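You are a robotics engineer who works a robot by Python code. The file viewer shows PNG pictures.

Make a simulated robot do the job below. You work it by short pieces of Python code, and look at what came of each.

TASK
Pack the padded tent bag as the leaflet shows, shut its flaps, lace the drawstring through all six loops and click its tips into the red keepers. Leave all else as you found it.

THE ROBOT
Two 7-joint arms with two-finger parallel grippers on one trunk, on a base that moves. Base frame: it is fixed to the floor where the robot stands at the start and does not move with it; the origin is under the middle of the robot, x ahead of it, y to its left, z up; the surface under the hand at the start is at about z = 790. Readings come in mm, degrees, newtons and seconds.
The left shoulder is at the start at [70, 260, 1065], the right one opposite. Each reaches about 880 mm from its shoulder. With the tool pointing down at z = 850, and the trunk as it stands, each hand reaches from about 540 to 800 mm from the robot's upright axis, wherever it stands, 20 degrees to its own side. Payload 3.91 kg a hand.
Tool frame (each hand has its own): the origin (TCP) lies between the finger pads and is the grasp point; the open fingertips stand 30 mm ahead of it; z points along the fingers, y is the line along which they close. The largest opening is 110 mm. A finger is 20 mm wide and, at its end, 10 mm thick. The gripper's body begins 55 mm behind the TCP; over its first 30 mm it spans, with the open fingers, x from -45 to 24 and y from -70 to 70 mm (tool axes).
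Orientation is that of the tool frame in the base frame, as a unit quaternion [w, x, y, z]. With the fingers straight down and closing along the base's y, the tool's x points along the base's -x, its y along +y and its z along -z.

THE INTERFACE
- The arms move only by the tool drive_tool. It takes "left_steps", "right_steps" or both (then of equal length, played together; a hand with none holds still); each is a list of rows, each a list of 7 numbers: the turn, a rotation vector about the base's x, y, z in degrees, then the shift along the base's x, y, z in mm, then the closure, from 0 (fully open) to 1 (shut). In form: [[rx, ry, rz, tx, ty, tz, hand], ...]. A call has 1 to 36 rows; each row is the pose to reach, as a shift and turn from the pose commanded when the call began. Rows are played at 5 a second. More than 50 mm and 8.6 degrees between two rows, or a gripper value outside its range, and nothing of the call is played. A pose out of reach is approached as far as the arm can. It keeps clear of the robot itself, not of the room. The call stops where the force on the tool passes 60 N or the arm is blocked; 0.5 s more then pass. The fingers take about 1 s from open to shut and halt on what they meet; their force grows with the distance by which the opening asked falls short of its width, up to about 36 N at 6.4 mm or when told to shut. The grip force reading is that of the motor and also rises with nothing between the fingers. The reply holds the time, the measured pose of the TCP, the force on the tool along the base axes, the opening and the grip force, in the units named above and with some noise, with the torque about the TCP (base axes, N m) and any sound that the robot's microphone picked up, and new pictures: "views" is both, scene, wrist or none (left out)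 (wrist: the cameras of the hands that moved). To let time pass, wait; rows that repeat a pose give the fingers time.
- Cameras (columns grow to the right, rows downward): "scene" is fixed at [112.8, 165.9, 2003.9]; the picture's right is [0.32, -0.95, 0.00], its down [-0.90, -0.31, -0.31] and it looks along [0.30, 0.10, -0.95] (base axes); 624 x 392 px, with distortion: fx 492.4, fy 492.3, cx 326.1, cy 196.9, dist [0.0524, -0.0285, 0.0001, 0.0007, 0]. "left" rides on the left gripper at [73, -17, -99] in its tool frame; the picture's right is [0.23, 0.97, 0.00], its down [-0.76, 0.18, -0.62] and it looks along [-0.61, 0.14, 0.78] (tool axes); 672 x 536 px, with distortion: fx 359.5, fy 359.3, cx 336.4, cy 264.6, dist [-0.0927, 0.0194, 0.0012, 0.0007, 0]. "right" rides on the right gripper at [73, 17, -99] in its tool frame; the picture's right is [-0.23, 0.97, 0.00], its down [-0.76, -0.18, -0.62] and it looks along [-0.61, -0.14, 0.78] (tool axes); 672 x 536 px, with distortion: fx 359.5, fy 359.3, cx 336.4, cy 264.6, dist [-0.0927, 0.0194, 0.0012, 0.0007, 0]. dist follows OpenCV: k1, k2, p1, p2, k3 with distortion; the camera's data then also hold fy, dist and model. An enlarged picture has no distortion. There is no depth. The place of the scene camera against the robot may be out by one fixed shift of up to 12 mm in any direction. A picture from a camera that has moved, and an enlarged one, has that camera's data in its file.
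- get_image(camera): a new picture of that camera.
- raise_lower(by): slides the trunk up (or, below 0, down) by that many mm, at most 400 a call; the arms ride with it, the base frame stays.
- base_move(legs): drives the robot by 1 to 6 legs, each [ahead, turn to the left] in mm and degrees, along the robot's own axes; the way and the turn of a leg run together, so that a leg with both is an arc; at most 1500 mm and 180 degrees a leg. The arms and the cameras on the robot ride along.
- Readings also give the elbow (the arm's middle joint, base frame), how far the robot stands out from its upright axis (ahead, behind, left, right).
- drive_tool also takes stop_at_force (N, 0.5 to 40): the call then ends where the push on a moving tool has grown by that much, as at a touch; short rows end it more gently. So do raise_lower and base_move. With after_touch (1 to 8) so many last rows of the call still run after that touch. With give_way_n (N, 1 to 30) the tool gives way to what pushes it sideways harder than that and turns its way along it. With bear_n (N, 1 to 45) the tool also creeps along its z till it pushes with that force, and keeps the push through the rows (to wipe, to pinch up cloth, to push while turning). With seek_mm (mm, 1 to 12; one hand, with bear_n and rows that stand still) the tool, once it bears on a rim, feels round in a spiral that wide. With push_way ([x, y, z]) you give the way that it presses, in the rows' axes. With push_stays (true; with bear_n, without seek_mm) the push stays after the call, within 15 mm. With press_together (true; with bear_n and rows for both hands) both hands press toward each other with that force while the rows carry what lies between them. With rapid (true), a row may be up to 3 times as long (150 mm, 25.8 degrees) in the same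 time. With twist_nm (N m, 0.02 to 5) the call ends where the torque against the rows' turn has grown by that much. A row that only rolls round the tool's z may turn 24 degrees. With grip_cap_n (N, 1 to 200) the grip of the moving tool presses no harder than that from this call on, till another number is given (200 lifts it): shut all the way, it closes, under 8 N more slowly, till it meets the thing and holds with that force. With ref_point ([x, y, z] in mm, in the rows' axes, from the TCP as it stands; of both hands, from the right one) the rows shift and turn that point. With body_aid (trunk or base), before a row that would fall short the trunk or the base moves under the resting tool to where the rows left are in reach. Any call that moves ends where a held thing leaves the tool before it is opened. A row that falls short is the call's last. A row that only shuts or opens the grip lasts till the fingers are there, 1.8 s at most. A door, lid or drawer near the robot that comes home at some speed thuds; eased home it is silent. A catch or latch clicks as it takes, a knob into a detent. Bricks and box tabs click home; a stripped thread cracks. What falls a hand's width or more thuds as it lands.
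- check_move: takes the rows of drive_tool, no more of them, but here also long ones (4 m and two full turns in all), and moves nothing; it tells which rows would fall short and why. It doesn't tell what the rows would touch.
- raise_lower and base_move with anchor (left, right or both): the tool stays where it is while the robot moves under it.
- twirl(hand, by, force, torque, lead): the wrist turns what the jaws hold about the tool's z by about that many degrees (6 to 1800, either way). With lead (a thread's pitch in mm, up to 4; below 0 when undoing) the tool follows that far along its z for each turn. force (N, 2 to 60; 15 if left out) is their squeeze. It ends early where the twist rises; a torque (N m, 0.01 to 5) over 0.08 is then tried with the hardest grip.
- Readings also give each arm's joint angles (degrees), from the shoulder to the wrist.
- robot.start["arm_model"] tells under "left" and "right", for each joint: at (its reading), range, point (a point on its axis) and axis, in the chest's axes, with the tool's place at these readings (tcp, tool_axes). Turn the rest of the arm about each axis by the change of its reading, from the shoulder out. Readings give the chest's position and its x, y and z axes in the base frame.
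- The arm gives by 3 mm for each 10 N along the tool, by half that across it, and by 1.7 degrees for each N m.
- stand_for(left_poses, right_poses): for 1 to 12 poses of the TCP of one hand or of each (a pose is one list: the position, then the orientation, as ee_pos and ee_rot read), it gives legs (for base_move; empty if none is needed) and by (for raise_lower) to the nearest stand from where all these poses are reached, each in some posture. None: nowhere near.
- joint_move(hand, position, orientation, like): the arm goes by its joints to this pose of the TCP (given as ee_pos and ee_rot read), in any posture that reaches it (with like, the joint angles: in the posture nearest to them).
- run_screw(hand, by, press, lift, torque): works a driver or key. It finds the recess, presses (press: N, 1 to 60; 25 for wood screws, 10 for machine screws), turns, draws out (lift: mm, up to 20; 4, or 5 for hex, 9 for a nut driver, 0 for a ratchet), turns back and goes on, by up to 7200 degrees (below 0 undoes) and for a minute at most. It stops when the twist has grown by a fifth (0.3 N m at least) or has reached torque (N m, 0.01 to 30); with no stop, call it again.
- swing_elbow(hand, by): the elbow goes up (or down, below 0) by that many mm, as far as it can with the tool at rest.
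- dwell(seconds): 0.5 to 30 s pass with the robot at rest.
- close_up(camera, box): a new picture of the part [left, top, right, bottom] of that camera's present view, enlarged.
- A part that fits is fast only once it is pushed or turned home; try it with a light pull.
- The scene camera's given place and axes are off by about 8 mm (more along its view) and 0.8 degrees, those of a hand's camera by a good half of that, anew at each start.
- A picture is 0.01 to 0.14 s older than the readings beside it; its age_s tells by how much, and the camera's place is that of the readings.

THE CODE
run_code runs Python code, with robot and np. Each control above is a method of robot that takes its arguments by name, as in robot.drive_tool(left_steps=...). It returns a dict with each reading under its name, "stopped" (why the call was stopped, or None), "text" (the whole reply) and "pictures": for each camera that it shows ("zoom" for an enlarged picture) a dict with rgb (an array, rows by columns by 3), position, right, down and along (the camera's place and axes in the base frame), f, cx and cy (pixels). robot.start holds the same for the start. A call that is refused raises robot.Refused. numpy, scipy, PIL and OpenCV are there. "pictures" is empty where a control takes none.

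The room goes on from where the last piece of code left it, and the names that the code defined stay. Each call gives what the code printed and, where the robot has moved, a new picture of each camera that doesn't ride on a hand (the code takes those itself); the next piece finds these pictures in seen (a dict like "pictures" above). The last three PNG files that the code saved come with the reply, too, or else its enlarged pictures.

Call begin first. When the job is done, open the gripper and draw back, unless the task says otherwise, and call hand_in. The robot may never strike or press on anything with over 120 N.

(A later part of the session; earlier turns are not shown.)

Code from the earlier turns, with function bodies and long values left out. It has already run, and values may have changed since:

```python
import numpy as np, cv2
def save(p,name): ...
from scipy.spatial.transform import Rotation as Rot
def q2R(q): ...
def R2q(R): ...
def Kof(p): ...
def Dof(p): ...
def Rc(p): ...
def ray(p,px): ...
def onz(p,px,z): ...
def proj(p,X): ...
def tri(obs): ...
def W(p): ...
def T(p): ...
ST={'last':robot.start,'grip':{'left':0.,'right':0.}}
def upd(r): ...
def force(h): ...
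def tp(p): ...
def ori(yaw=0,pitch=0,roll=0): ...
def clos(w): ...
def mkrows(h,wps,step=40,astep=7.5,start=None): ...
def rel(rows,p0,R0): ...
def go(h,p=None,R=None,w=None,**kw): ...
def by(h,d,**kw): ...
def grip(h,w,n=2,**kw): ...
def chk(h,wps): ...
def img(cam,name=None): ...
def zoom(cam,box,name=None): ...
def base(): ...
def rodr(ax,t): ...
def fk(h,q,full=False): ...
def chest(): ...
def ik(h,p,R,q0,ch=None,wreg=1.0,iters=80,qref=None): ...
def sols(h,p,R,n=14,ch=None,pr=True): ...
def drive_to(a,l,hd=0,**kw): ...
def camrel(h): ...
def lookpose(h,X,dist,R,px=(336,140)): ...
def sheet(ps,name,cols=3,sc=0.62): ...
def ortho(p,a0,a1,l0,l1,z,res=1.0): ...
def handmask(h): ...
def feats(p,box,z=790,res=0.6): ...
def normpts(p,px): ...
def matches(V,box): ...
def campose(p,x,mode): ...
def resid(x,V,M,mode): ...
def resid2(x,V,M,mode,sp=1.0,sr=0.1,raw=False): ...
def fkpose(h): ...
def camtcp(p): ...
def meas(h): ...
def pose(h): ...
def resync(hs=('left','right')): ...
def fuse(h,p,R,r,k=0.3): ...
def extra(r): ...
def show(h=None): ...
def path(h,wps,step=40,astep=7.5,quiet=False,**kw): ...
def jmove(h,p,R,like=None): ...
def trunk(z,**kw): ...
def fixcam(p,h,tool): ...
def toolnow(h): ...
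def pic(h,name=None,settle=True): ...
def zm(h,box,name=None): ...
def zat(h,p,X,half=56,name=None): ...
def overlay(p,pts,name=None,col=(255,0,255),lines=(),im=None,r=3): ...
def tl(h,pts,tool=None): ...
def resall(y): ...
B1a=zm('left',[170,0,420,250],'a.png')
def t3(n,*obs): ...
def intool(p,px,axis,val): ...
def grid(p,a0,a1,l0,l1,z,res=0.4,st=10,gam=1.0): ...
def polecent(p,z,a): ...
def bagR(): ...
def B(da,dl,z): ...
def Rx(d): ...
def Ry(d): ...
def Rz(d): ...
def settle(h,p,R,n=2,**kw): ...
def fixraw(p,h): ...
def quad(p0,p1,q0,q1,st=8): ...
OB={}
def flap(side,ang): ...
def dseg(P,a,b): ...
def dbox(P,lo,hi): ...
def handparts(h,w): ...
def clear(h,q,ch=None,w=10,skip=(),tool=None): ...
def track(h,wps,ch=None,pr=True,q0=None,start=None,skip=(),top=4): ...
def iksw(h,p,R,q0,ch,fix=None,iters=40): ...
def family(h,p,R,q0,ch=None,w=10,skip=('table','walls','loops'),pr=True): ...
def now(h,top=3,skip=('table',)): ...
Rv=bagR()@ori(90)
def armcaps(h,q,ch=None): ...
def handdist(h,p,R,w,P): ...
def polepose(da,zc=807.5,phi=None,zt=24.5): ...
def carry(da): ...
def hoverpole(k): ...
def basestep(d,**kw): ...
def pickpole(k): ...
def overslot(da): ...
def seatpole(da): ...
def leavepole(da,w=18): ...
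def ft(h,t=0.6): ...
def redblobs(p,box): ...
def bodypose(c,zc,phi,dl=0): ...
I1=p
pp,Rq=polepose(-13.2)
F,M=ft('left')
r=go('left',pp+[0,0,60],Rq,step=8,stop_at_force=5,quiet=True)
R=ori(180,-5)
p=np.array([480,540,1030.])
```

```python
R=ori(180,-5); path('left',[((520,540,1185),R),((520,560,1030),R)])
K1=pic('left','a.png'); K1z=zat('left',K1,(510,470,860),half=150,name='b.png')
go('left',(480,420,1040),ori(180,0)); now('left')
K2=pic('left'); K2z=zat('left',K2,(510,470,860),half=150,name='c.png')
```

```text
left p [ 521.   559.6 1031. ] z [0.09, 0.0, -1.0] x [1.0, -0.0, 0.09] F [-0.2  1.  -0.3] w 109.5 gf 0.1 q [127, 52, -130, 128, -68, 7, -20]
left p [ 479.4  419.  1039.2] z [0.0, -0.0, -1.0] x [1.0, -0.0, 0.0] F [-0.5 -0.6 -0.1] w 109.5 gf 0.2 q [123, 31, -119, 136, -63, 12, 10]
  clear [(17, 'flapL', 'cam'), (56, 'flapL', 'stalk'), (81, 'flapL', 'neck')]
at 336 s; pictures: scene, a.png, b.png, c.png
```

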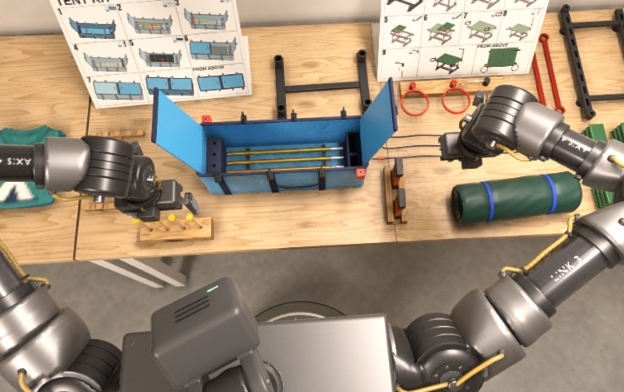

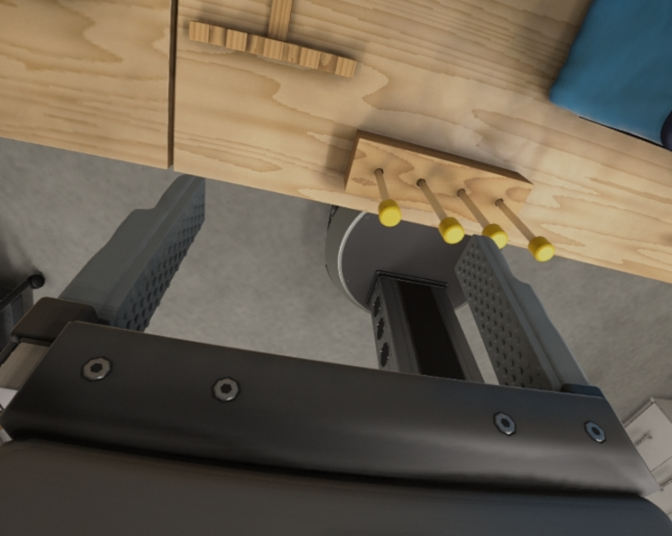

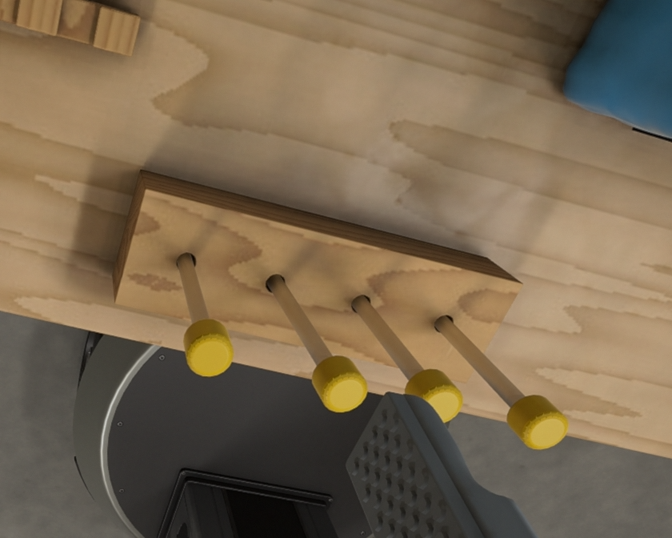

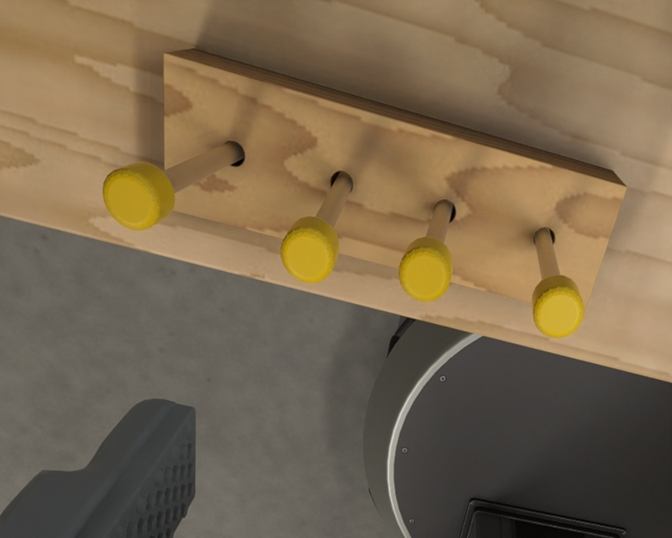

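```python
SH=[];SB=[]
for i,(a,b,c,d) in enumerate([((210,356),(131,200),(186,261),(234,153)),((343,392),(308,255),(275,284),(342,181)),((438,402),(425,274),(361,303),(445,210)),((542,430),(558,314),(444,324),(544,237))]):
    SH.append(t3('head%d'%i,(K1z,a),(K2z,b))); SB.append(t3('hole%d'%i,(K1z,c),(K2z,d)))
print('head dia',np.linalg.norm(onz(K2z,(399,268),SH[2][2]-3)-onz(K2z,(453,276),SH[2][2]-3)),'shaft',np.linalg.norm(onz(K2z,(535,243),SB[3][2]+4)-onz(K2z,(553,241),SB[3][2]+4)))
z=zat('left',K2,SH[0]-[0,0,8],half=56,name='a.png')
sheet([grid(p,590,720,325,385,860,0.16,10,0.6) for p in (I1,B1a)],'b.png',cols=2,sc=1)
```

```text
head0 [497.  517.9 917.6] [0.5, 0.5]
hole0 [495.9 514.2 822.7] [0.3, 0.3]
head1 [493.4 470.9 916.3] [0.6, 0.6]
hole1 [495.5 474.2 824.2] [0.9, 0.9]
head2 [495.9 437.9 915.6] [0.2, 0.2]
hole2 [494.9 434.4 823.9] [0.5, 0.5]
head3 [493.5 397.6 915.4] [0.4, 0.4]
hole3 [494.3 394.8 825.2] [0.7, 0.7]
head dia 15.652388562010866 shaft 6.956728593901063
at 336 s; pictures: a.png, b.png
```

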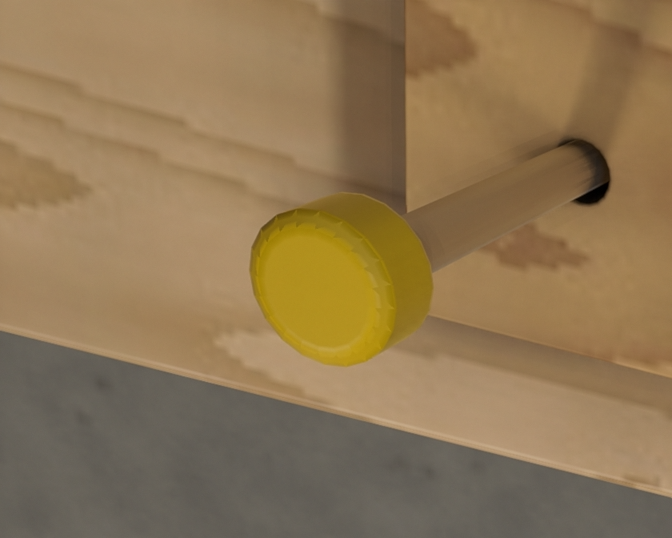

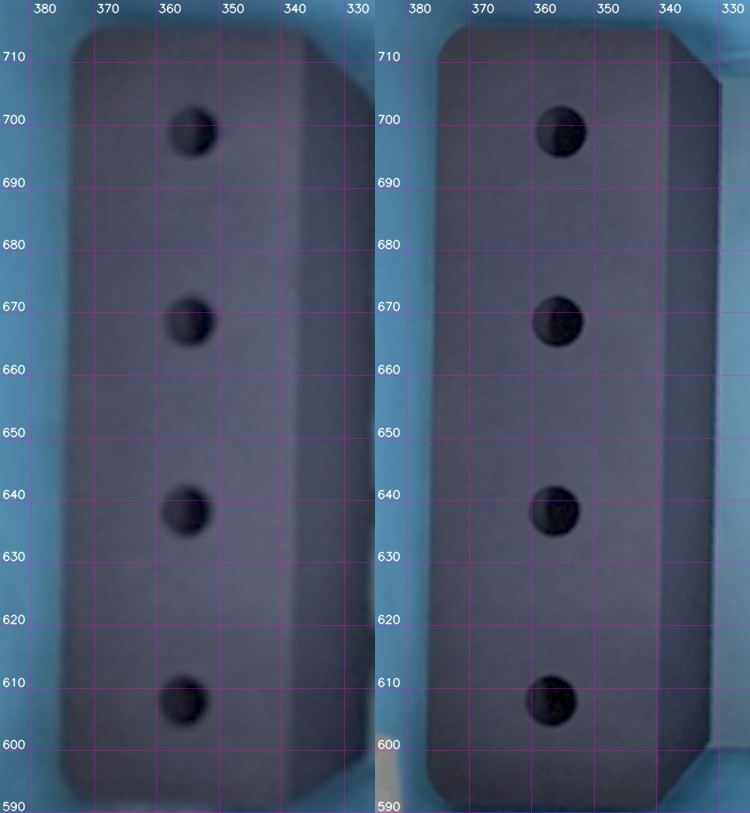

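```python
HOL=[np.array(x,float) for x in [(699,354.7,860),(668.5,355.2,860),(638.3,355.7,860),(607.9,356.2,860)]]
def Rstake(lean=20): return bagR()@Rx(lean)@ori(90)
Rs=Rstake(); print(Rs[:,2],Rs[:,0])
ZG=20
def stakecarry(k):
    hp=HOL[k]
    return [((500,300,1075),Rs),((560,270,1085),Rs),((hp[0],300,1075),Rs),(np.array([hp[0],hp[1],1015])-Rs[:,2]*ZG,Rs)]
for ca,cz in ((87,1244),(87,1330),(87,1400),(127,1330)):
    ch=(np.array([ca,201.,cz*1.]),np.eye(3)); print(ca,cz)
    for i,k in ((0,0),(3,3)):
        g=SH[i]-[0,0,7]-Rs[:,2]*ZG
        track('left',[(g,Rs,22),(g+[0,0,130],Rs,16)]+stakecarry(k)+[(np.array([HOL[k][0],HOL[k][1],940])-Rs[:,2]*ZG,Rs)],ch,q0=[100,20,-115,110,-65,0,-90],start=(g+[0,0,100],Rs),skip=('table',))
```

```text
[ 0.   0.3 -0.9] [-0.  -0.9 -0.3]
87 1244
track left err 0.0 margin 7 [102, -5, -131, 62, -76, 21, -117] elb [ 528.  402. 1300.] [(-1, 'walls', 'tip-'), (6, 'flapL', 'tip+'), (6, 'flapL', 'tip-'), (6, 'walls', 'tip+')]
track left err 0.0 margin 11 [107, 1, -127, 93, -73, 14, -95] elb [ 525.  443. 1336.] [(-1, 'walls', 'tip+'), (4, 'loops', 'fin+'), (6, 'flapL', 'tip+'), (6, 'flapL', 'tip-')]
87 1330
track left err 0.0 margin 7 [89, -6, -128, 51, -76, 12, -122] elb [ 530.  394. 1307.] [(-1, 'walls', 'tip-'), (6, 'flapL', 'tip+'), (6, 'flapL', 'tip-'), (6, 'walls', 'tip+')]
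track left err 0.0 margin 10 [94, 1, -127, 85, -74, 5, -98] elb [ 536.  440. 1341.] [(-1, 'walls', 'tip+'), (4, 'loops', 'fin+'), (6, 'flapL', 'tip+'), (6, 'flapL', 'tip-')]
87 1400
track left err 0.0 margin 7 [78, -10, -127, 33, -75, 8, -131] elb [ 513.  368. 1307.] [(-1, 'walls', 'tip-'), (6, 'flapL', 'tip+'), (6, 'flapL', 'tip-'), (6, 'walls', 'tip+')]
track left err 0.0 margin 9 [84, 0, -124, 75, -75, -2, -104] elb [ 531.  436. 1341.] [(-1, 'walls', 'tip+'), (4, 'loops', 'fin+'), (6, 'flapL', 'tip+'), (6, 'flapL', 'tip-')]
127 1330
track left err 0.0 margin 5 [92, -2, -127, 69, -75, 9, -110] elb [ 575.  421. 1326.] [(-1, 'walls', 'tip-'), (6, 'flapL', 'tip+'), (6, 'flapL', 'tip-'), (6, 'walls', 'tip+')]
track left err 0.0 margin 11 [95, 1, -127, 95, -73, 3, -89] elb [ 576.  445. 1348.] [(-1, 'walls', 'tip+'), (4, 'loops', 'fin+'), (6, 'flapL', 'tip+'), (6, 'flapL', 'tip-')]
at 336 s; pictures: none, as the robot has not moved
```

```python
ARM=('upper','elbow','fore','fore2')
def track(h,wps,ch=None,pr=True,q0=None,start=None,skip=(),top=3):
    q=np.array(ST['last'][h+'_joint angles'] if q0 is None else q0); res=[]; best={}
    for pi,Ri,g in mkrows(h,wps,25,8,start):
        q,e,mg,el=ik(h,pi,Ri,q,ch,iters=24); res.append((e,mg))
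        for v,n,k in clear(h,q,ch,110*(1-g),skip,(pi,Ri)): best[n,k]=min(best.get((n,k),1e9),v)
    res=np.array(res); b=sorted((round(float(v)),n,k) for (n,k),v in best.items())
    ba=[x for x in b if x[2] in ARM][:1]; bh=[x for x in b if x[2] not in ARM][:top]
    if pr: print('track',h,'err %.1f margin %.0f'%(res[:,0].max(),res[:,1].min()),np.round(q).astype(int).tolist(),'arm',ba,'hand',bh)
    return dict(q=q,err=res[:,0].max(),arm=ba[0][0],hand=bh[0][0],margin=res[:,1].min())
def safe(h,wps,arm=10,hand=8,skip=(),**kw):
    t=track(h,wps,skip=skip); assert t['err']<3 and t['arm']>=arm and t['hand']>=hand,'not clear'
    return path(h,wps,**kw)
def setstakes(idx): OB['stakes']=np.vstack([quad(SB[i]-[0,8,0],SB[i]+[0,8,0],SH[i]-[0,8,0],SH[i]+[0,8,0],6) for i in idx]) if idx else np.array([[0,0,-1e4]])
setstakes([0,1,2,3])
ZG=23
def gstake(i): return SH[i]-[0,0,7]-Rs[:,2]*ZG
safe('left',[((470,410,1030),ori(140,0),30),(gstake(3)+[0,0,90],Rs,30),(gstake(3)+[0,0,40],Rs,30)])
p=pic('left'); z=zat('left',p,SH[3],half=110); overlay(z,[SH[3],SH[2],SB[3],SB[2]],'a.png')
```

```text
track left err 0.0 margin 6 [113, 8, -125, 125, -71, 9, -72] arm [(94, 'flapL', 'fore2')] hand [(13, 'flapL', 'cam'), (27, 'stakes', 'tip-'), (28, 'stakes', 'tip+')]
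left p [492.1 390.3 970.1] z [0.0, 0.34, -0.94] x [-0.02, -0.94, -0.34] F [-0.3 -0.7 -0.1] w 29.6 gf 0.2 q [113, 8, -125, 125, -70, 9, -72]
at 340 s; pictures: scene, a.png
```

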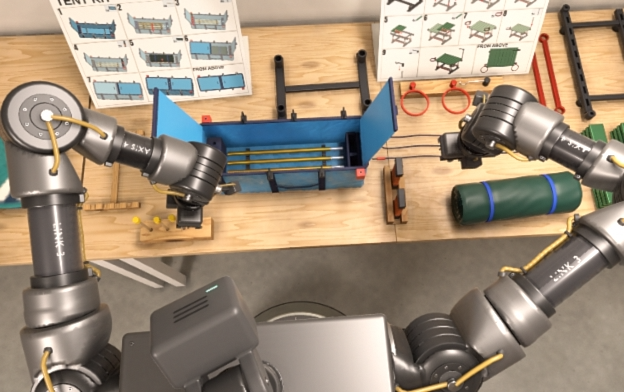

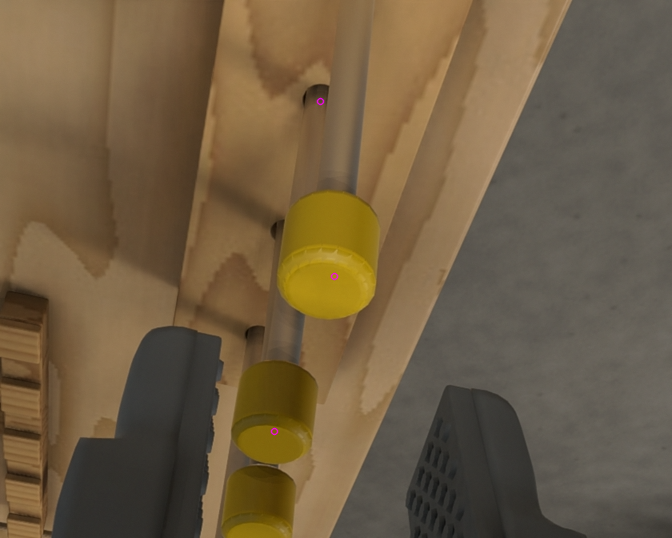

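```python
SH[3]=t3('h3',(K1z,(542,430)),(K2z,(558,314)),(z,(326,290)),(z,(326,290)))
t3('h2',(K1z,(438,402)),(K2z,(425,274)),(z,(272,444)),(z,(272,444)))
def pickstake(i):
    g=gstake(i)
    go('left',g+[0,0,20],Rs,28,quiet=True); r=go('left',g,Rs,stop_at_force=5); assert not r['stopped']
    r=grip('left',0,n=5); print(force('left'))
    r=by('left',(0,0,45),step=8,stop_at_force=6); assert not r['stopped']
    by('left',(0,0,30),quiet=True)
pickstake(3)
p=pic('left','a.png'); z=zm('left',[280,0,460,144],'b.png')
```

```text
h3 [494.3 398.6 917.5] [0.7, 0.7, 0.2, 0.2]
h2 [496.2 438.6 917.6] [0.6, 0.9, 0.5, 0.5]
left p [495.1 389.5 931.1] z [0.0, 0.34, -0.94] x [-0.02, -0.94, -0.34] F [-0.5  0.   0.1] w 28.5 gf 0.0 q [108, 6, -127, 122, -70, 4, -72]
left w 13.5 gf 35.7 F [-0.2 -0.8 -0.6]
[-0.2 -0.8 -0.6]
left p [495.5 390.5 976.3] z [0.0, 0.34, -0.94] x [-0.02, -0.94, -0.34] F [-0.2 -0.5 -1. ] w 13.5 gf 35.9 q [114, 8, -125, 125, -70, 10, -72]
at 348 s; pictures: scene, a.png, b.png
```

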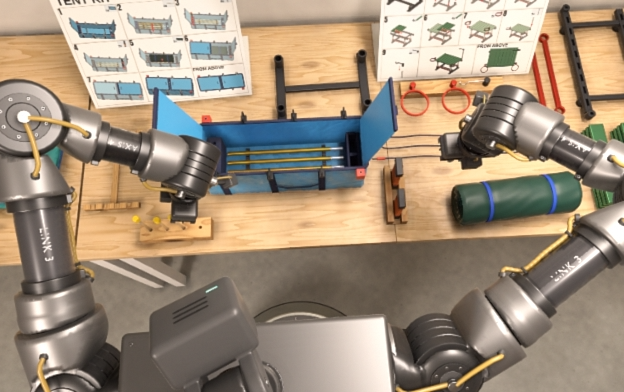

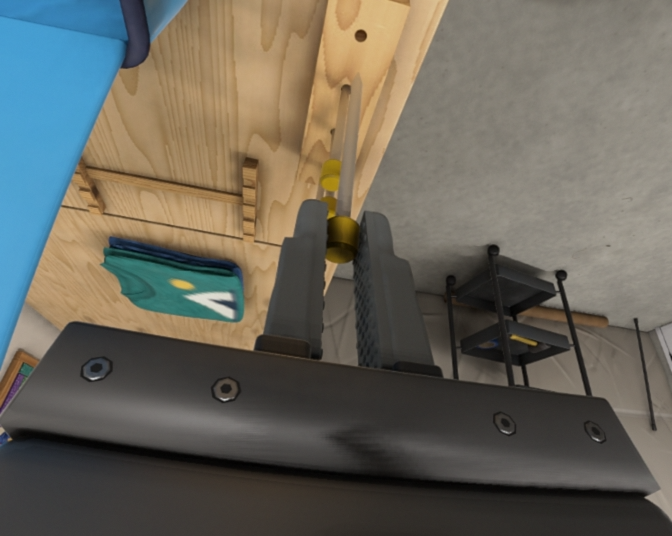

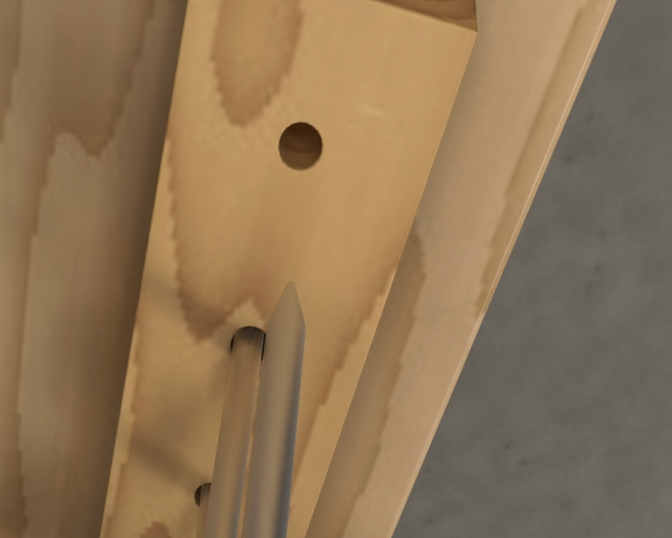

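```python
def tipest(z,px,L=124):
    o,d=ray(z,px); p0,R=z['tool']; top=p0+R[:,2]*ZG+[0,0,7]
    t=np.linspace(150,320,3401); P=o+t[:,None]*d; i=np.argmin(np.abs(np.linalg.norm(P-top,axis=1)-L)); return P[i],P[i]-top,R.T@(P[i]-p0)
for L in (118,122,126,130): print(L,tipest(z,(291,282),L))
print(onz(z,(301,146),824))
```

```text
118 (array([494.6, 392.4, 874.4]), array([  -0.2,   -6. , -117.8]), array([ 43.4,  -0.1, 125.2]))
122 (array([494.2, 394.7, 870.3]), array([  -0.6,   -3.8, -121.9]), array([ 42.7,   0.3, 129.8]))
126 (array([493.8, 396.9, 866.2]), array([  -1. ,   -1.5, -126. ]), array([ 42. ,   0.7, 134.4]))
130 (array([493.4, 399.1, 862.2]), array([  -1.3,    0.6, -130. ]), array([ 41.3,   1.1, 138.8]))
[494.4 395.1 824. ]
at 348 s; pictures: none, as the robot has not moved
```

```python
def stakeframe(z,px):
    P,v,tt=tipest(z,px,120); R=z['tool'][1]; v=v/np.linalg.norm(v)
    Ra=Rot.align_vectors([[0,0,-1.]],[v])[0].as_matrix(); return tt,Ra@R
TT,Ru=stakeframe(z,(291,282)); print(TT,Ru[:,2])
setstakes([0,1,2])
def tipgo(X): return (np.array(X,float)-Ru@TT,Ru)
def overhole(k):
    hp=HOL[k]; cur=tl('left',[TT])[0]
    safe('left',[tipgo((cur[0],cur[1],940)),tipgo((505,310,975)),tipgo((600,290,975)),tipgo((hp[0],310,965)),tipgo((hp[0],hp[1]-5,900)),tipgo(hp+[0,0,20])],hand=5,quiet=True)
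    go('left',*tipgo(hp+[0,0,10]),quiet=True); go('left',*tipgo(hp+[0,0,5])); now('left')
    p=pic('left'); z=zat('left',p,hp,half=56); overlay(z,[hp,tl('left',[TT])[0]],'a.png'); print(proj(z,[hp,tl('left',[TT])[0]])); return z
z=overhole(0)
```

```text
[ 43.    0.1 127.5] [ 0.   0.4 -0.9]
track left err 0.0 margin 2 [110, -8, -135, 65, -77, 30, -117] arm [(115, 'flapL', 'fore2')] hand [(21, 'flapL', 'tip+'), (21, 'flapL', 'tip-'), (35, 'flapL', 'fin+')]
left p [ 698.9  345.5 1002.5] z [0.0, 0.38, -0.92] x [-0.01, -0.92, -0.38] F [-1.6 -0.1  5.6] w 13.5 gf 35.6 q [111, -10, -142, 67, -69, 34, -113]
  clear [(18, 'flapL', 'tip-'), (18, 'flapL', 'tip+'), (33, 'flapL', 'fin-')]
[[334.1 277.3]
 [331.1 318.2]]
at 353 s; pictures: scene, a.png
```

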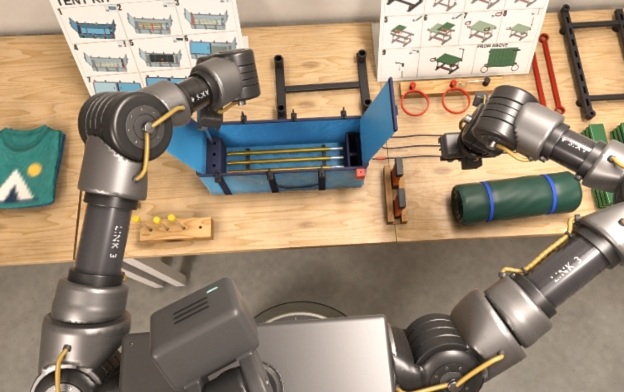

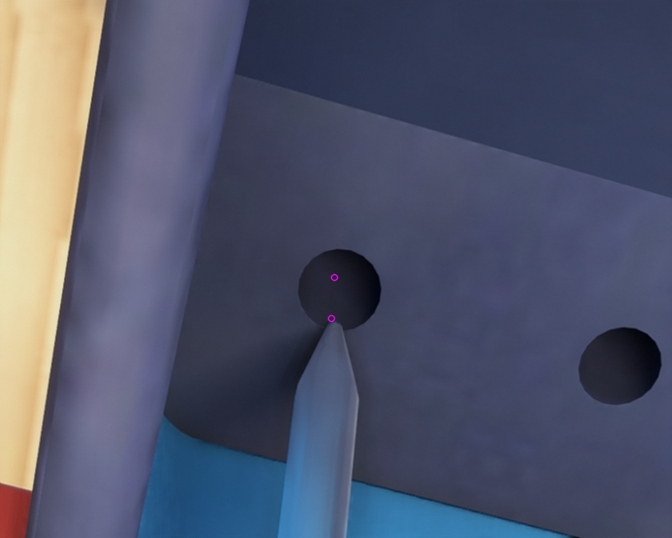

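```python
print('tip on block',onz(z,(334,321),860),'hole',onz(z,(339.5,290),860), z['tool'][1].T@(onz(z,(334,321),860)-z['tool'][0]))
hnew=onz(z,(339.5,290),860)
by('left',(0,0,10),quiet=True); upd(robot.dwell(seconds=0.5)); resync(['left'])
p=pic('left'); z=zat('left',p,HOL[0],half=56,name='a.png')
```

```text
tip on block [697.9 359.2 860. ] hole [698.1 355.8 860. ] [ 41.4   1.3 137. ]
at 355 s; pictures: scene, a.png
```

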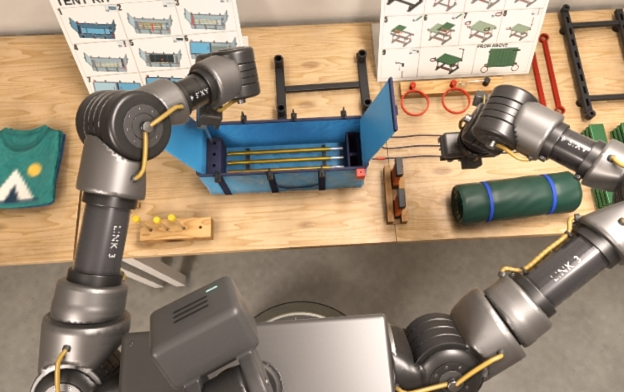

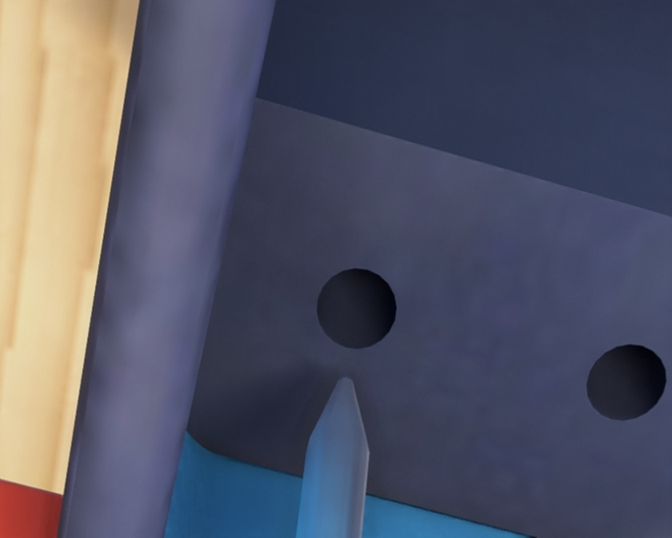

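```python
def stakeframe(z,px,L=128):
    P,v,tt=tipest(z,px,L); R=z['tool'][1]; v=v/np.linalg.norm(v)
    Ra=Rot.align_vectors([[0,0,-1.]],[v])[0].as_matrix(); return tt,Ra@R
TT,Ru=stakeframe(z,(346,377)); hp=onz(z,(357,308),860); print(TT,Ru[:,2].round(3).tolist(),hp)
go('left',*tipgo(hp+[0,0,4]),quiet=True); go('left',*tipgo(hp+[0,0,3]))
p=pic('left'); z=zat('left',p,hp,half=56); overlay(z,[hp,tl('left',[TT])[0]],'a.png')
```

```text
[ 41.6   1.  136.6] [0.012, 0.345, -0.938] [695.8 357.2 860. ]
left p [ 696.4  348.7 1005. ] z [0.01, 0.35, -0.94] x [-0.01, -0.94, -0.35] F [-0.5  0.   0. ] w 13.5 gf 35.9 q [112, -8, -140, 69, -68, 32, -112]
at 356 s; pictures: scene, a.png
```

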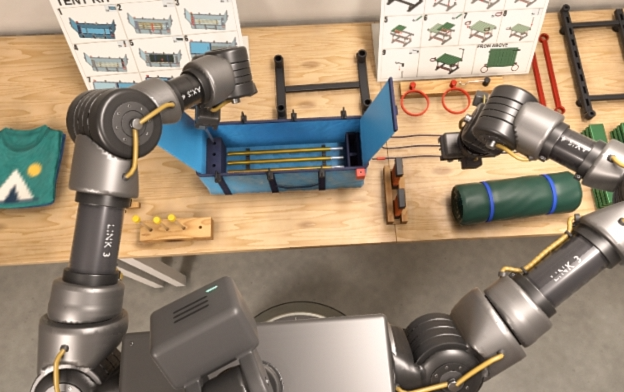

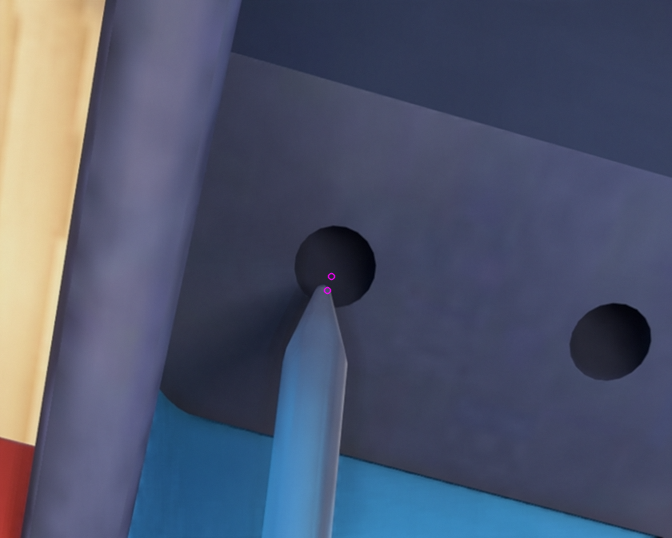

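```python
def aimerr(z,tip_px,hole_px):
    zt=tl('left',[TT],z['tool'])[0][2]; e=onz(z,hole_px,860)-onz(z,tip_px,zt); e[2]=0; print('err',e,'tip z',zt); return e
e=aimerr(z,(324,286),(335,266))
by('left',e+[0,0,-1],quiet=True)
r=by('left',(0,0,-14),step=2,stop_at_force=5)
p=pic('left'); z=zat('left',p,hp,half=56,name='a.png'); print(force('left'))
```

```text
err [-0.8 -0.8  0. ] tip z 862.8337652780278
left p [697.  346.9 990.8] z [0.01, 0.35, -0.94] x [-0.01, -0.94, -0.35] F [ 1.6  0.3 -0.4] w 13.5 gf 36.2 q [110, -7, -139, 68, -70, 30, -112]
[-0.8 -0.3  0.2]
at 359 s; pictures: scene, a.png
```

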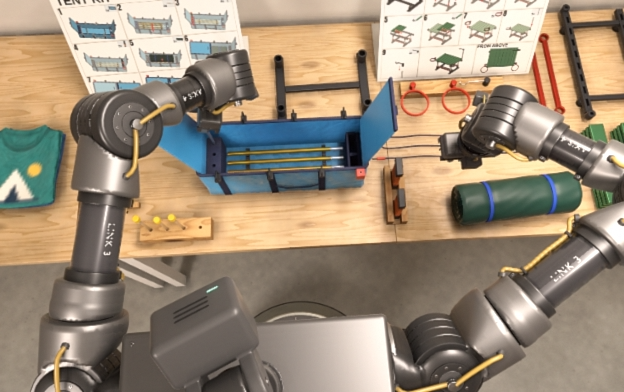

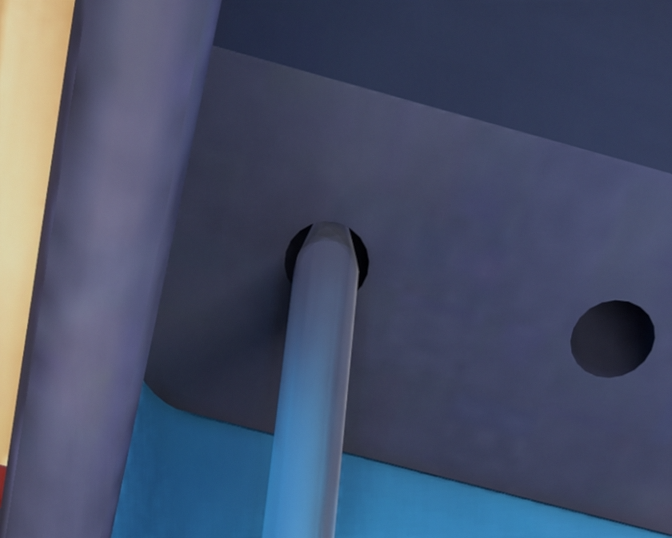

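```python
r=by('left',(0,0,-25),step=5,stop_at_force=5); now('left')
assert not r['stopped']
grip('left',22,n=5)
by('left',(0,0,25),quiet=True)
p=pic('left'); z=zat('left',p,hp+[0,0,40],half=110,name='a.png')
```

```text
left p [696.1 346.6 964.6] z [0.01, 0.35, -0.94] x [-0.01, -0.94, -0.35] F [-0.3  0.   1. ] w 13.5 gf 36.0 q [107, -7, -139, 68, -68, 28, -111]
  clear [(5, 'walls', 'tip-'), (9, 'flapL', 'tip+'), (9, 'flapL', 'tip-')]
left w 22.4 gf 0.0 F [-1.  -0.1  1.9]
at 363 s; pictures: scene, a.png
```

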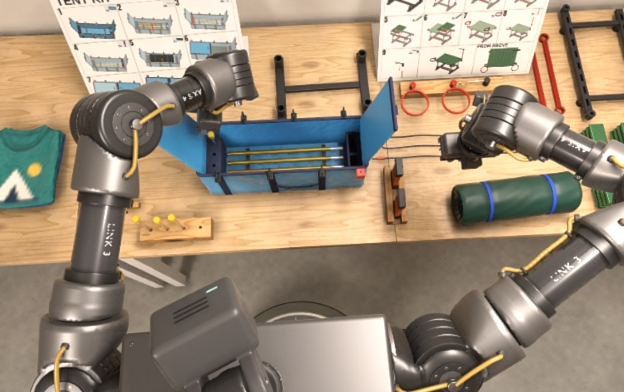

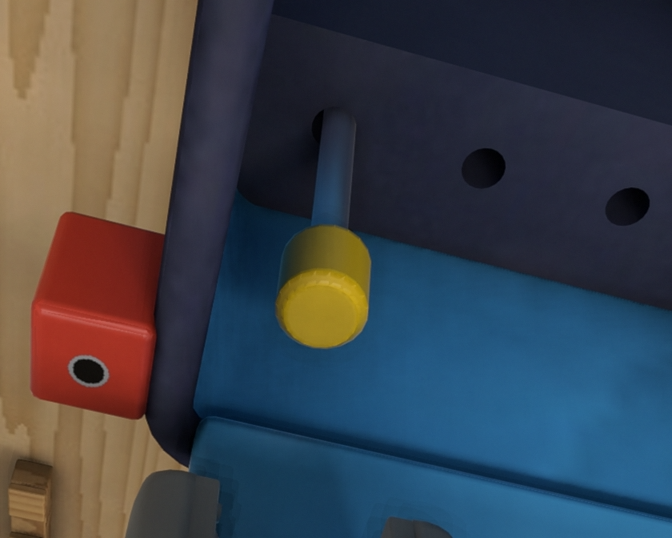

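```python
for zz in (915,920,925): print(onz(z,(321,312),zz))
print('K1',onz(z,(88,371),931.5),'holes',onz(z,(484,168),860),onz(z,(627,206),860))
def pressstake(hp,F=8):
    Rt=Rstake(15); tipc=lambda zz: (np.array([hp[0],hp[1]-3,zz])-Rt[:,2]*30,Rt,0)
    path('left',[tipc(950)],quiet=True); grip('left',0,n=3); go('left',*tipc(935),quiet=True); now('left')
    r=go('left',*tipc(905),step=3,stop_at_force=F); Fm,M=ft('left'); print(Fm,tl('left',[(0,0,30)],meas('left')))
    by('left',(0,0,30),quiet=True)
pressstake(np.array([697.,355.5,860]))
```

```text
[698.3 352.7 915. ]
[698.9 348.7 920. ]
[699.5 344.6 925. ]
K1 [733.5 360.5 931.5] holes [668.4 354.7 860. ] [637.8 355.2 860. ]
left w 0.0 gf 25.3 F [-0.3 -0.2  0.2]
  clear [(10, 'walls', 'tip-'), (12, 'flapL', 'tip-'), (12, 'flapL', 'tip+')]
   >> stopped in row 7 (left hand): the force on the tool changed by as much as was asked; the commanded pose now lies on the row's line, as far along as the tool got
STOPPED stopped in row 7 (left hand): the force on the tool changed by as much as was asked; the commanded pose now lies on the row's line, as far along as the tool got
left p [697.2 344.1 952.5] z [0.0, 0.26, -0.97] x [-0.01, -0.97, -0.26] F [ 0.3 -0.1  0.5] w 0.0 gf 24.5 q [105, -3, -134, 68, -68, 24, -113]
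[-0.9  0.3  0.3] [[697.6 351.8 923.4]]
at 369 s; pictures: scene
```

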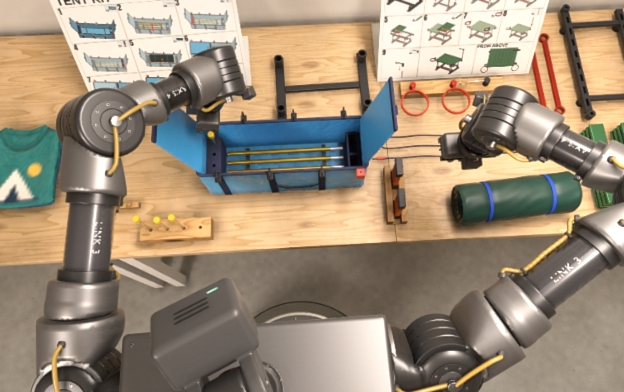

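```python
p=pic('left'); za=zat('left',p,(698,352,918),half=70,name='a.png')
safe('left',[((660,330,1020),Rstake(10),40),((640,335,1040),ori(130,-10),40)])
p=pic('left'); zb=zat('left',p,(698,352,918),half=70,name='b.png')
```

```text
track left err 0.0 margin 12 [111, 22, -111, 100, -65, 12, -60] arm [(78, 'flapL', 'fore2')] hand [(20, 'flapL', 'body'), (25, 'flapL', 'tip-'), (26, 'flapL', 'tip+')]
left p [ 640.   334.9 1038.9] z [0.11, -0.14, -0.98] x [0.63, -0.76, 0.17] F [-0.2  0.1 -0.4] w 40.1 gf 0.1 q [110, 22, -110, 100, -66, 12, -61]
at 372 s; pictures: scene, a.png, b.png
```

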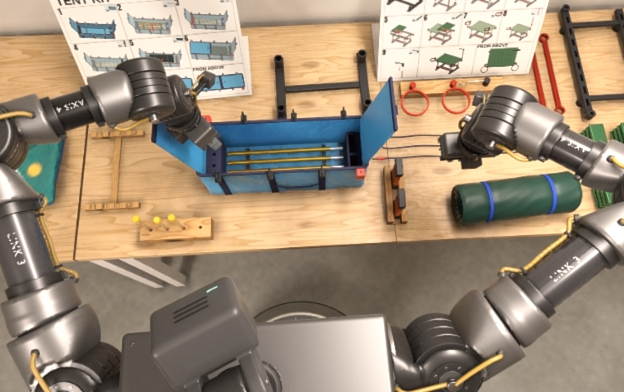

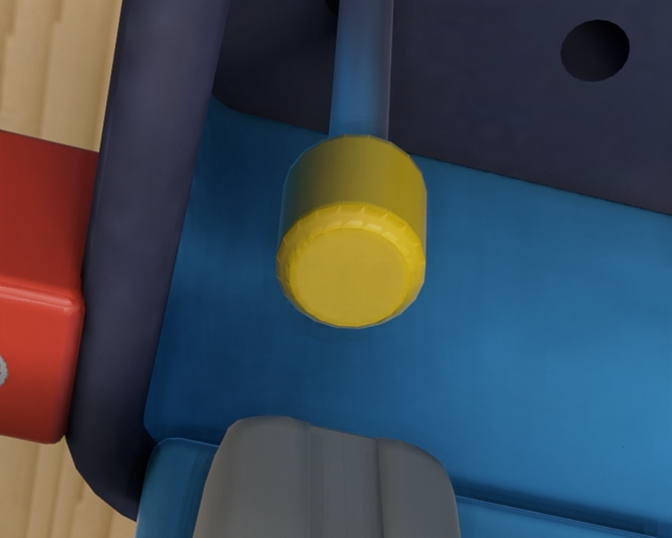

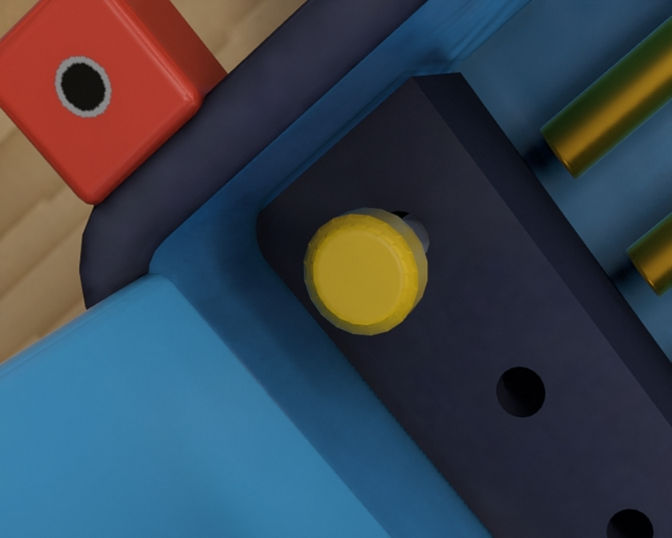

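```python
t3('st',(za,(350,275)),(zb,(360,275))); t3('h1',(za,(595,50)),(zb,(521,392)));
t3('K1',(z,(88,371)),(zb,(83,87)));
```

```text
st [697.  349.6 921.2] [0.1, 0.1]
h1 [668.  352.8 865.1] [0.1, 0.1]
K1 [732.4 358.3 933.5] [0.8, 0.8]
at 372 s; pictures: none, as the robot has not moved
```

```python
SH[2]=np.array([496.2,438.6,917.6]); SH[1]=np.array([493.9,471.7,917.6]); SH[0]=np.array([497.4,518.4,917.6])
def fetchstake(i):
    safe('left',[((620,300,1050),Rs,30),((520,310,1040),Rs,30),(gstake(i)+[0,0,80],Rs,30),(gstake(i)+[0,0,40],Rs,30)],quiet=True)
    pickstake(i); setstakes(list(range(i)))
    p=pic('left'); return zm('left',[300,20,412,110],'a.png')
z=fetchstake(2)
```

```text
track left err 0.0 margin 11 [114, 14, -126, 128, -72, 6, -76] arm [(68, 'flapL', 'fore2')] hand [(29, 'stakes', 'tip+'), (29, 'stakes', 'tip-'), (32, 'flapL', 'body')]
left p [497.4 430.2 932.1] z [0.01, 0.34, -0.94] x [-0.01, -0.94, -0.34] F [-0.2 -0.7  0.8] w 27.8 gf 0.1 q [109, 12, -130, 125, -69, 1, -76]
left w 13.4 gf 35.9 F [-0.7 -0.3 -0.1]
[-0.7 -0.3 -0.1]
left p [494.3 430.6 976.8] z [0.01, 0.34, -0.94] x [-0.01, -0.94, -0.34] F [ 0.5  0.2 -0.7] w 13.4 gf 35.9 q [115, 13, -127, 128, -71, 7, -75]
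at 384 s; pictures: scene, a.png
```

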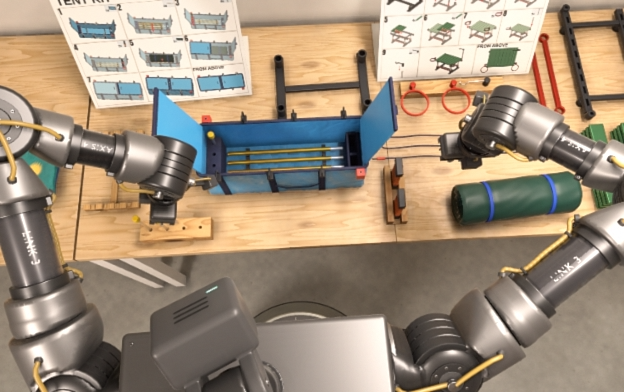

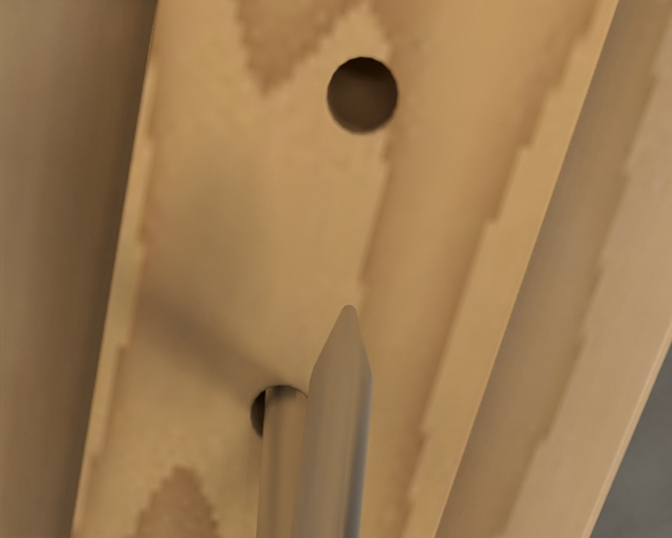

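```python
HOL=[np.array(x,float) for x in [(698.3,355.3,860),(668,355.5,860),(637.7,356,860),(607.3,356.5,860)]]
TT,Ru=stakeframe(z,(349,305)); print(TT,Ru[:,2].round(3).tolist())
def overhole(k):
    hp=HOL[k]; cur=tl('left',[TT])[0]
    safe('left',[tipgo((cur[0],cur[1]-10,930)),tipgo((505,310,970)),tipgo((600,290,970)),tipgo((hp[0],310,955)),tipgo((hp[0],hp[1]-5,900)),tipgo(hp+[0,0,25])],hand=5,quiet=True)
    go('left',*tipgo(hp+[0,0,12]),quiet=True); go('left',*tipgo(hp+[0,0,7]),quiet=True); go('left',*tipgo(hp+[0,0,5]),stop_at_force=4); now('left')
    p=pic('left'); z=zat('left',p,hp,half=56); overlay(z,[hp,tl('left',[TT])[0]],'a.png'); print(proj(z,[hp,tl('left',[TT])[0]])); return z
z=overhole(1)
```

```text
[ 43.6   0.9 135.9] [0.012, 0.36, -0.933]
track left err 0.0 margin 9 [115, -4, -132, 78, -75, 27, -109] arm [(99, 'flapL', 'fore2')] hand [(24, 'flapL', 'tip+'), (24, 'flapL', 'tip-'), (38, 'flapL', 'fin+')]
left p [ 668.5  348.2 1007.3] z [0.01, 0.36, -0.93] x [-0.02, -0.93, -0.36] F [-0.2 -0.3  0.5] w 13.3 gf 36.1 q [115, -6, -138, 79, -67, 30, -105]
  clear [(18, 'flapL', 'tip+'), (18, 'flapL', 'tip-'), (32, 'flapL', 'fin+')]
[[334.6 277.3]
 [330.2 306.1]]
at 390 s; pictures: scene, a.png
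```

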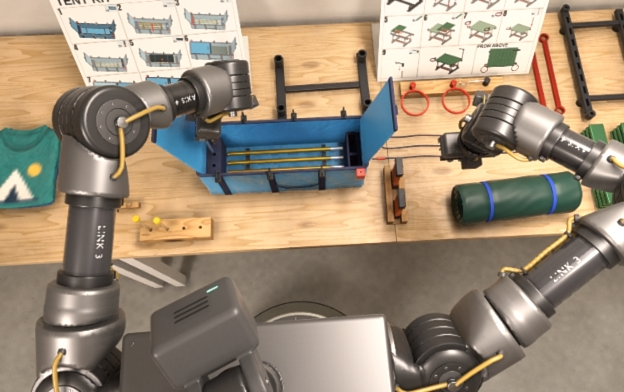

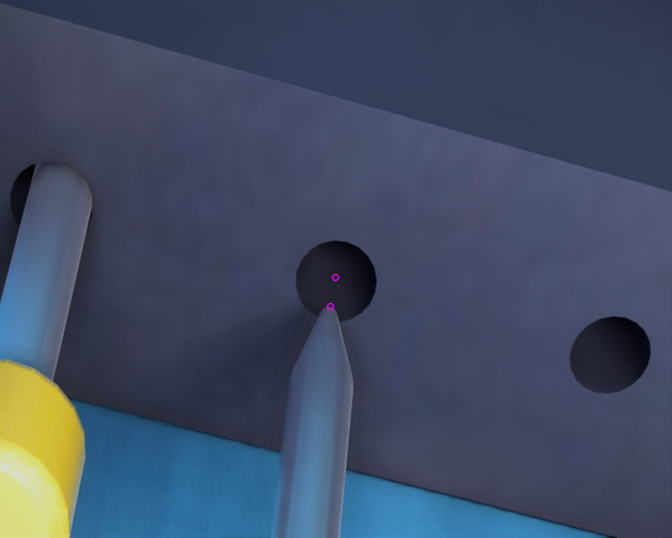

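```python
def insertstake(z,tip_px,hole_px,zend=958):
    e=aimerr(z,tip_px,hole_px); by('left',e+[0,0,-2],quiet=True)
    r=by('left',(0,0,-14),step=2,stop_at_force=5,quiet=True); assert not r['stopped']
    r=by('left',(0,0,zend-pose('left')[0][2]),step=5,stop_at_force=5); now('left'); assert not r['stopped']
    grip('left',21,n=5); by('left',(0,0,30),quiet=True)
    p=pic('left'); zat('left',p,(650,355,900),half=150,name='b.png')
insertstake(z,(331,307),(336,281))
z=fetchstake(1)
```

```text
err [-0.3 -0.   0. ] tip z 864.950236984733
left p [667.  348.1 957.3] z [0.01, 0.36, -0.93] x [-0.02, -0.93, -0.36] F [ 0.3 -0.1 -0.6] w 13.3 gf 36.6 q [108, -5, -136, 77, -69, 23, -105]
  clear [(5, 'walls', 'tip+'), (5, 'walls', 'tip-'), (6, 'flapL', 'tip+')]
left w 21.5 gf 0.1 F [ 0.4 -1.8 -0.3]
track left err 0.0 margin 9 [114, 19, -128, 130, -73, 4, -78] arm [(59, 'flapL', 'fore2')] hand [(27, 'stakes', 'tip-'), (28, 'stakes', 'tip+'), (29, 'flapL', 'tip+')]
left p [494.2 463.4 931.1] z [0.01, 0.34, -0.94] x [-0.01, -0.94, -0.34] F [ 0.9 -0.2 -0.6] w 28.7 gf 0.2 q [109, 17, -132, 128, -70, -2, -78]
left w 13.8 gf 35.9 F [0.5 0.2 0.9]
[0.5 0.2 0.9]
left p [492.5 463.5 977.7] z [0.01, 0.34, -0.94] x [-0.01, -0.94, -0.34] F [-0.8  0.1 -0.8] w 13.8 gf 36.4 q [116, 18, -129, 131, -71, 5, -78]
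at 407 s; pictures: scene, b.png, a.png
```

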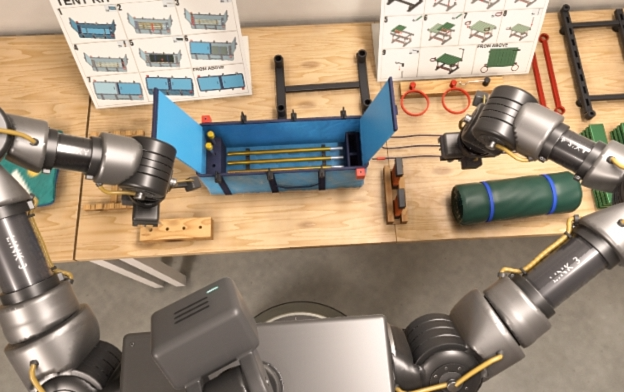

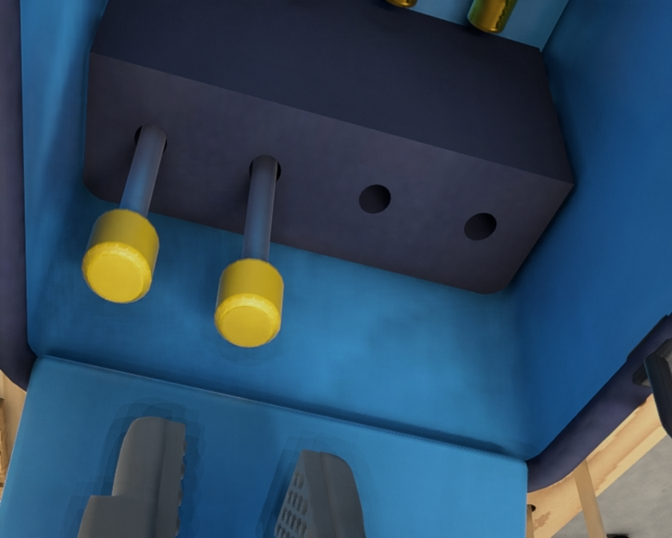

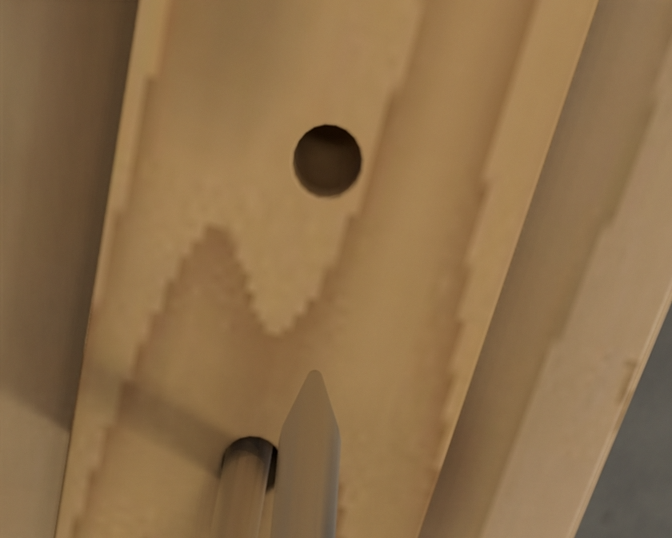

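```python
TT,Ru=stakeframe(z,(315,369)); print(TT,Ru[:,2].round(3).tolist())
z=overhole(2)
```

```text
[ 36.8  -0.3 138.3] [0.002, 0.306, -0.952]
track left err 0.0 margin 11 [117, 1, -128, 88, -73, 25, -102] arm [(88, 'flapL', 'fore2')] hand [(24, 'flapL', 'tip+'), (24, 'flapL', 'tip-'), (37, 'flapL', 'fin+')]
left p [ 637.2  348.5 1007.5] z [0.0, 0.3, -0.95] x [-0.01, -0.95, -0.3] F [ 0.2 -0.1 -0.3] w 13.8 gf 36.1 q [117, -1, -134, 90, -66, 26, -99]
  clear [(19, 'flapL', 'tip-'), (19, 'flapL', 'tip+'), (32, 'flapL', 'fin-')]
[[332.8 276.3]
 [332.8 298.3]]
at 412 s; pictures: scene, a.png
```

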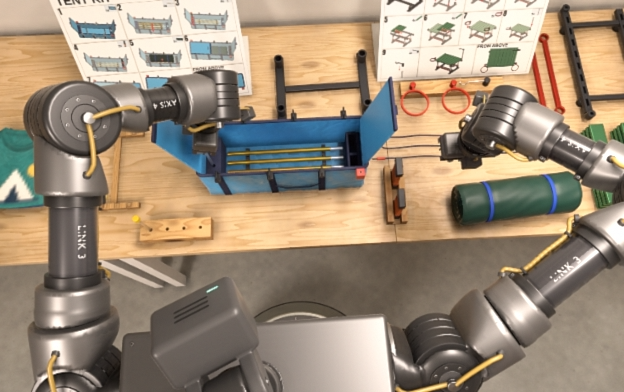

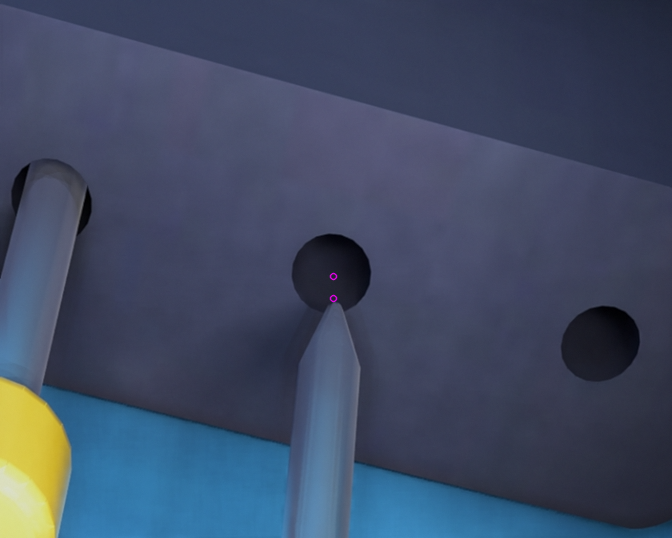

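```python
insertstake(z,(336,301),(331,273),zend=960)
z=fetchstake(0)
```

```text
err [ 0.8 -0.2  0. ] tip z 864.8672630690542
left p [638.7 348.1 961.7] z [0.0, 0.31, -0.95] x [-0.02, -0.95, -0.31] F [-0.7 -0.7 -0.3] w 13.8 gf 36.0 q [110, -1, -132, 87, -68, 20, -99]
  clear [(7, 'flapL', 'tip+'), (8, 'flapL', 'tip-'), (9, 'walls', 'tip+')]
left w 21.5 gf 0.0 F [-0.   0.4  0.8]
track left err 0.0 margin 9 [114, 27, -130, 130, -75, 1, -85] arm [(55, 'flapL', 'fore2')] hand [(26, 'loops', 'tip+'), (27, 'stakes', 'tip-'), (28, 'stakes', 'tip+')]
left p [497.7 511.3 932.9] z [0.01, 0.34, -0.94] x [-0.02, -0.94, -0.34] F [-0.1  0.2 -0.1] w 28.6 gf 0.0 q [110, 25, -134, 128, -71, -4, -85]
left w 13.3 gf 36.0 F [-0.1 -0.2 -0.7]
[-0.1 -0.2 -0.7]
left p [497.6 510.7 978.7] z [0.01, 0.34, -0.94] x [-0.02, -0.94, -0.34] F [ 0.4 -0.4  0.4] w 13.3 gf 35.9 q [117, 26, -133, 131, -72, 2, -86]
at 430 s; pictures: scene, b.png, a.png
```

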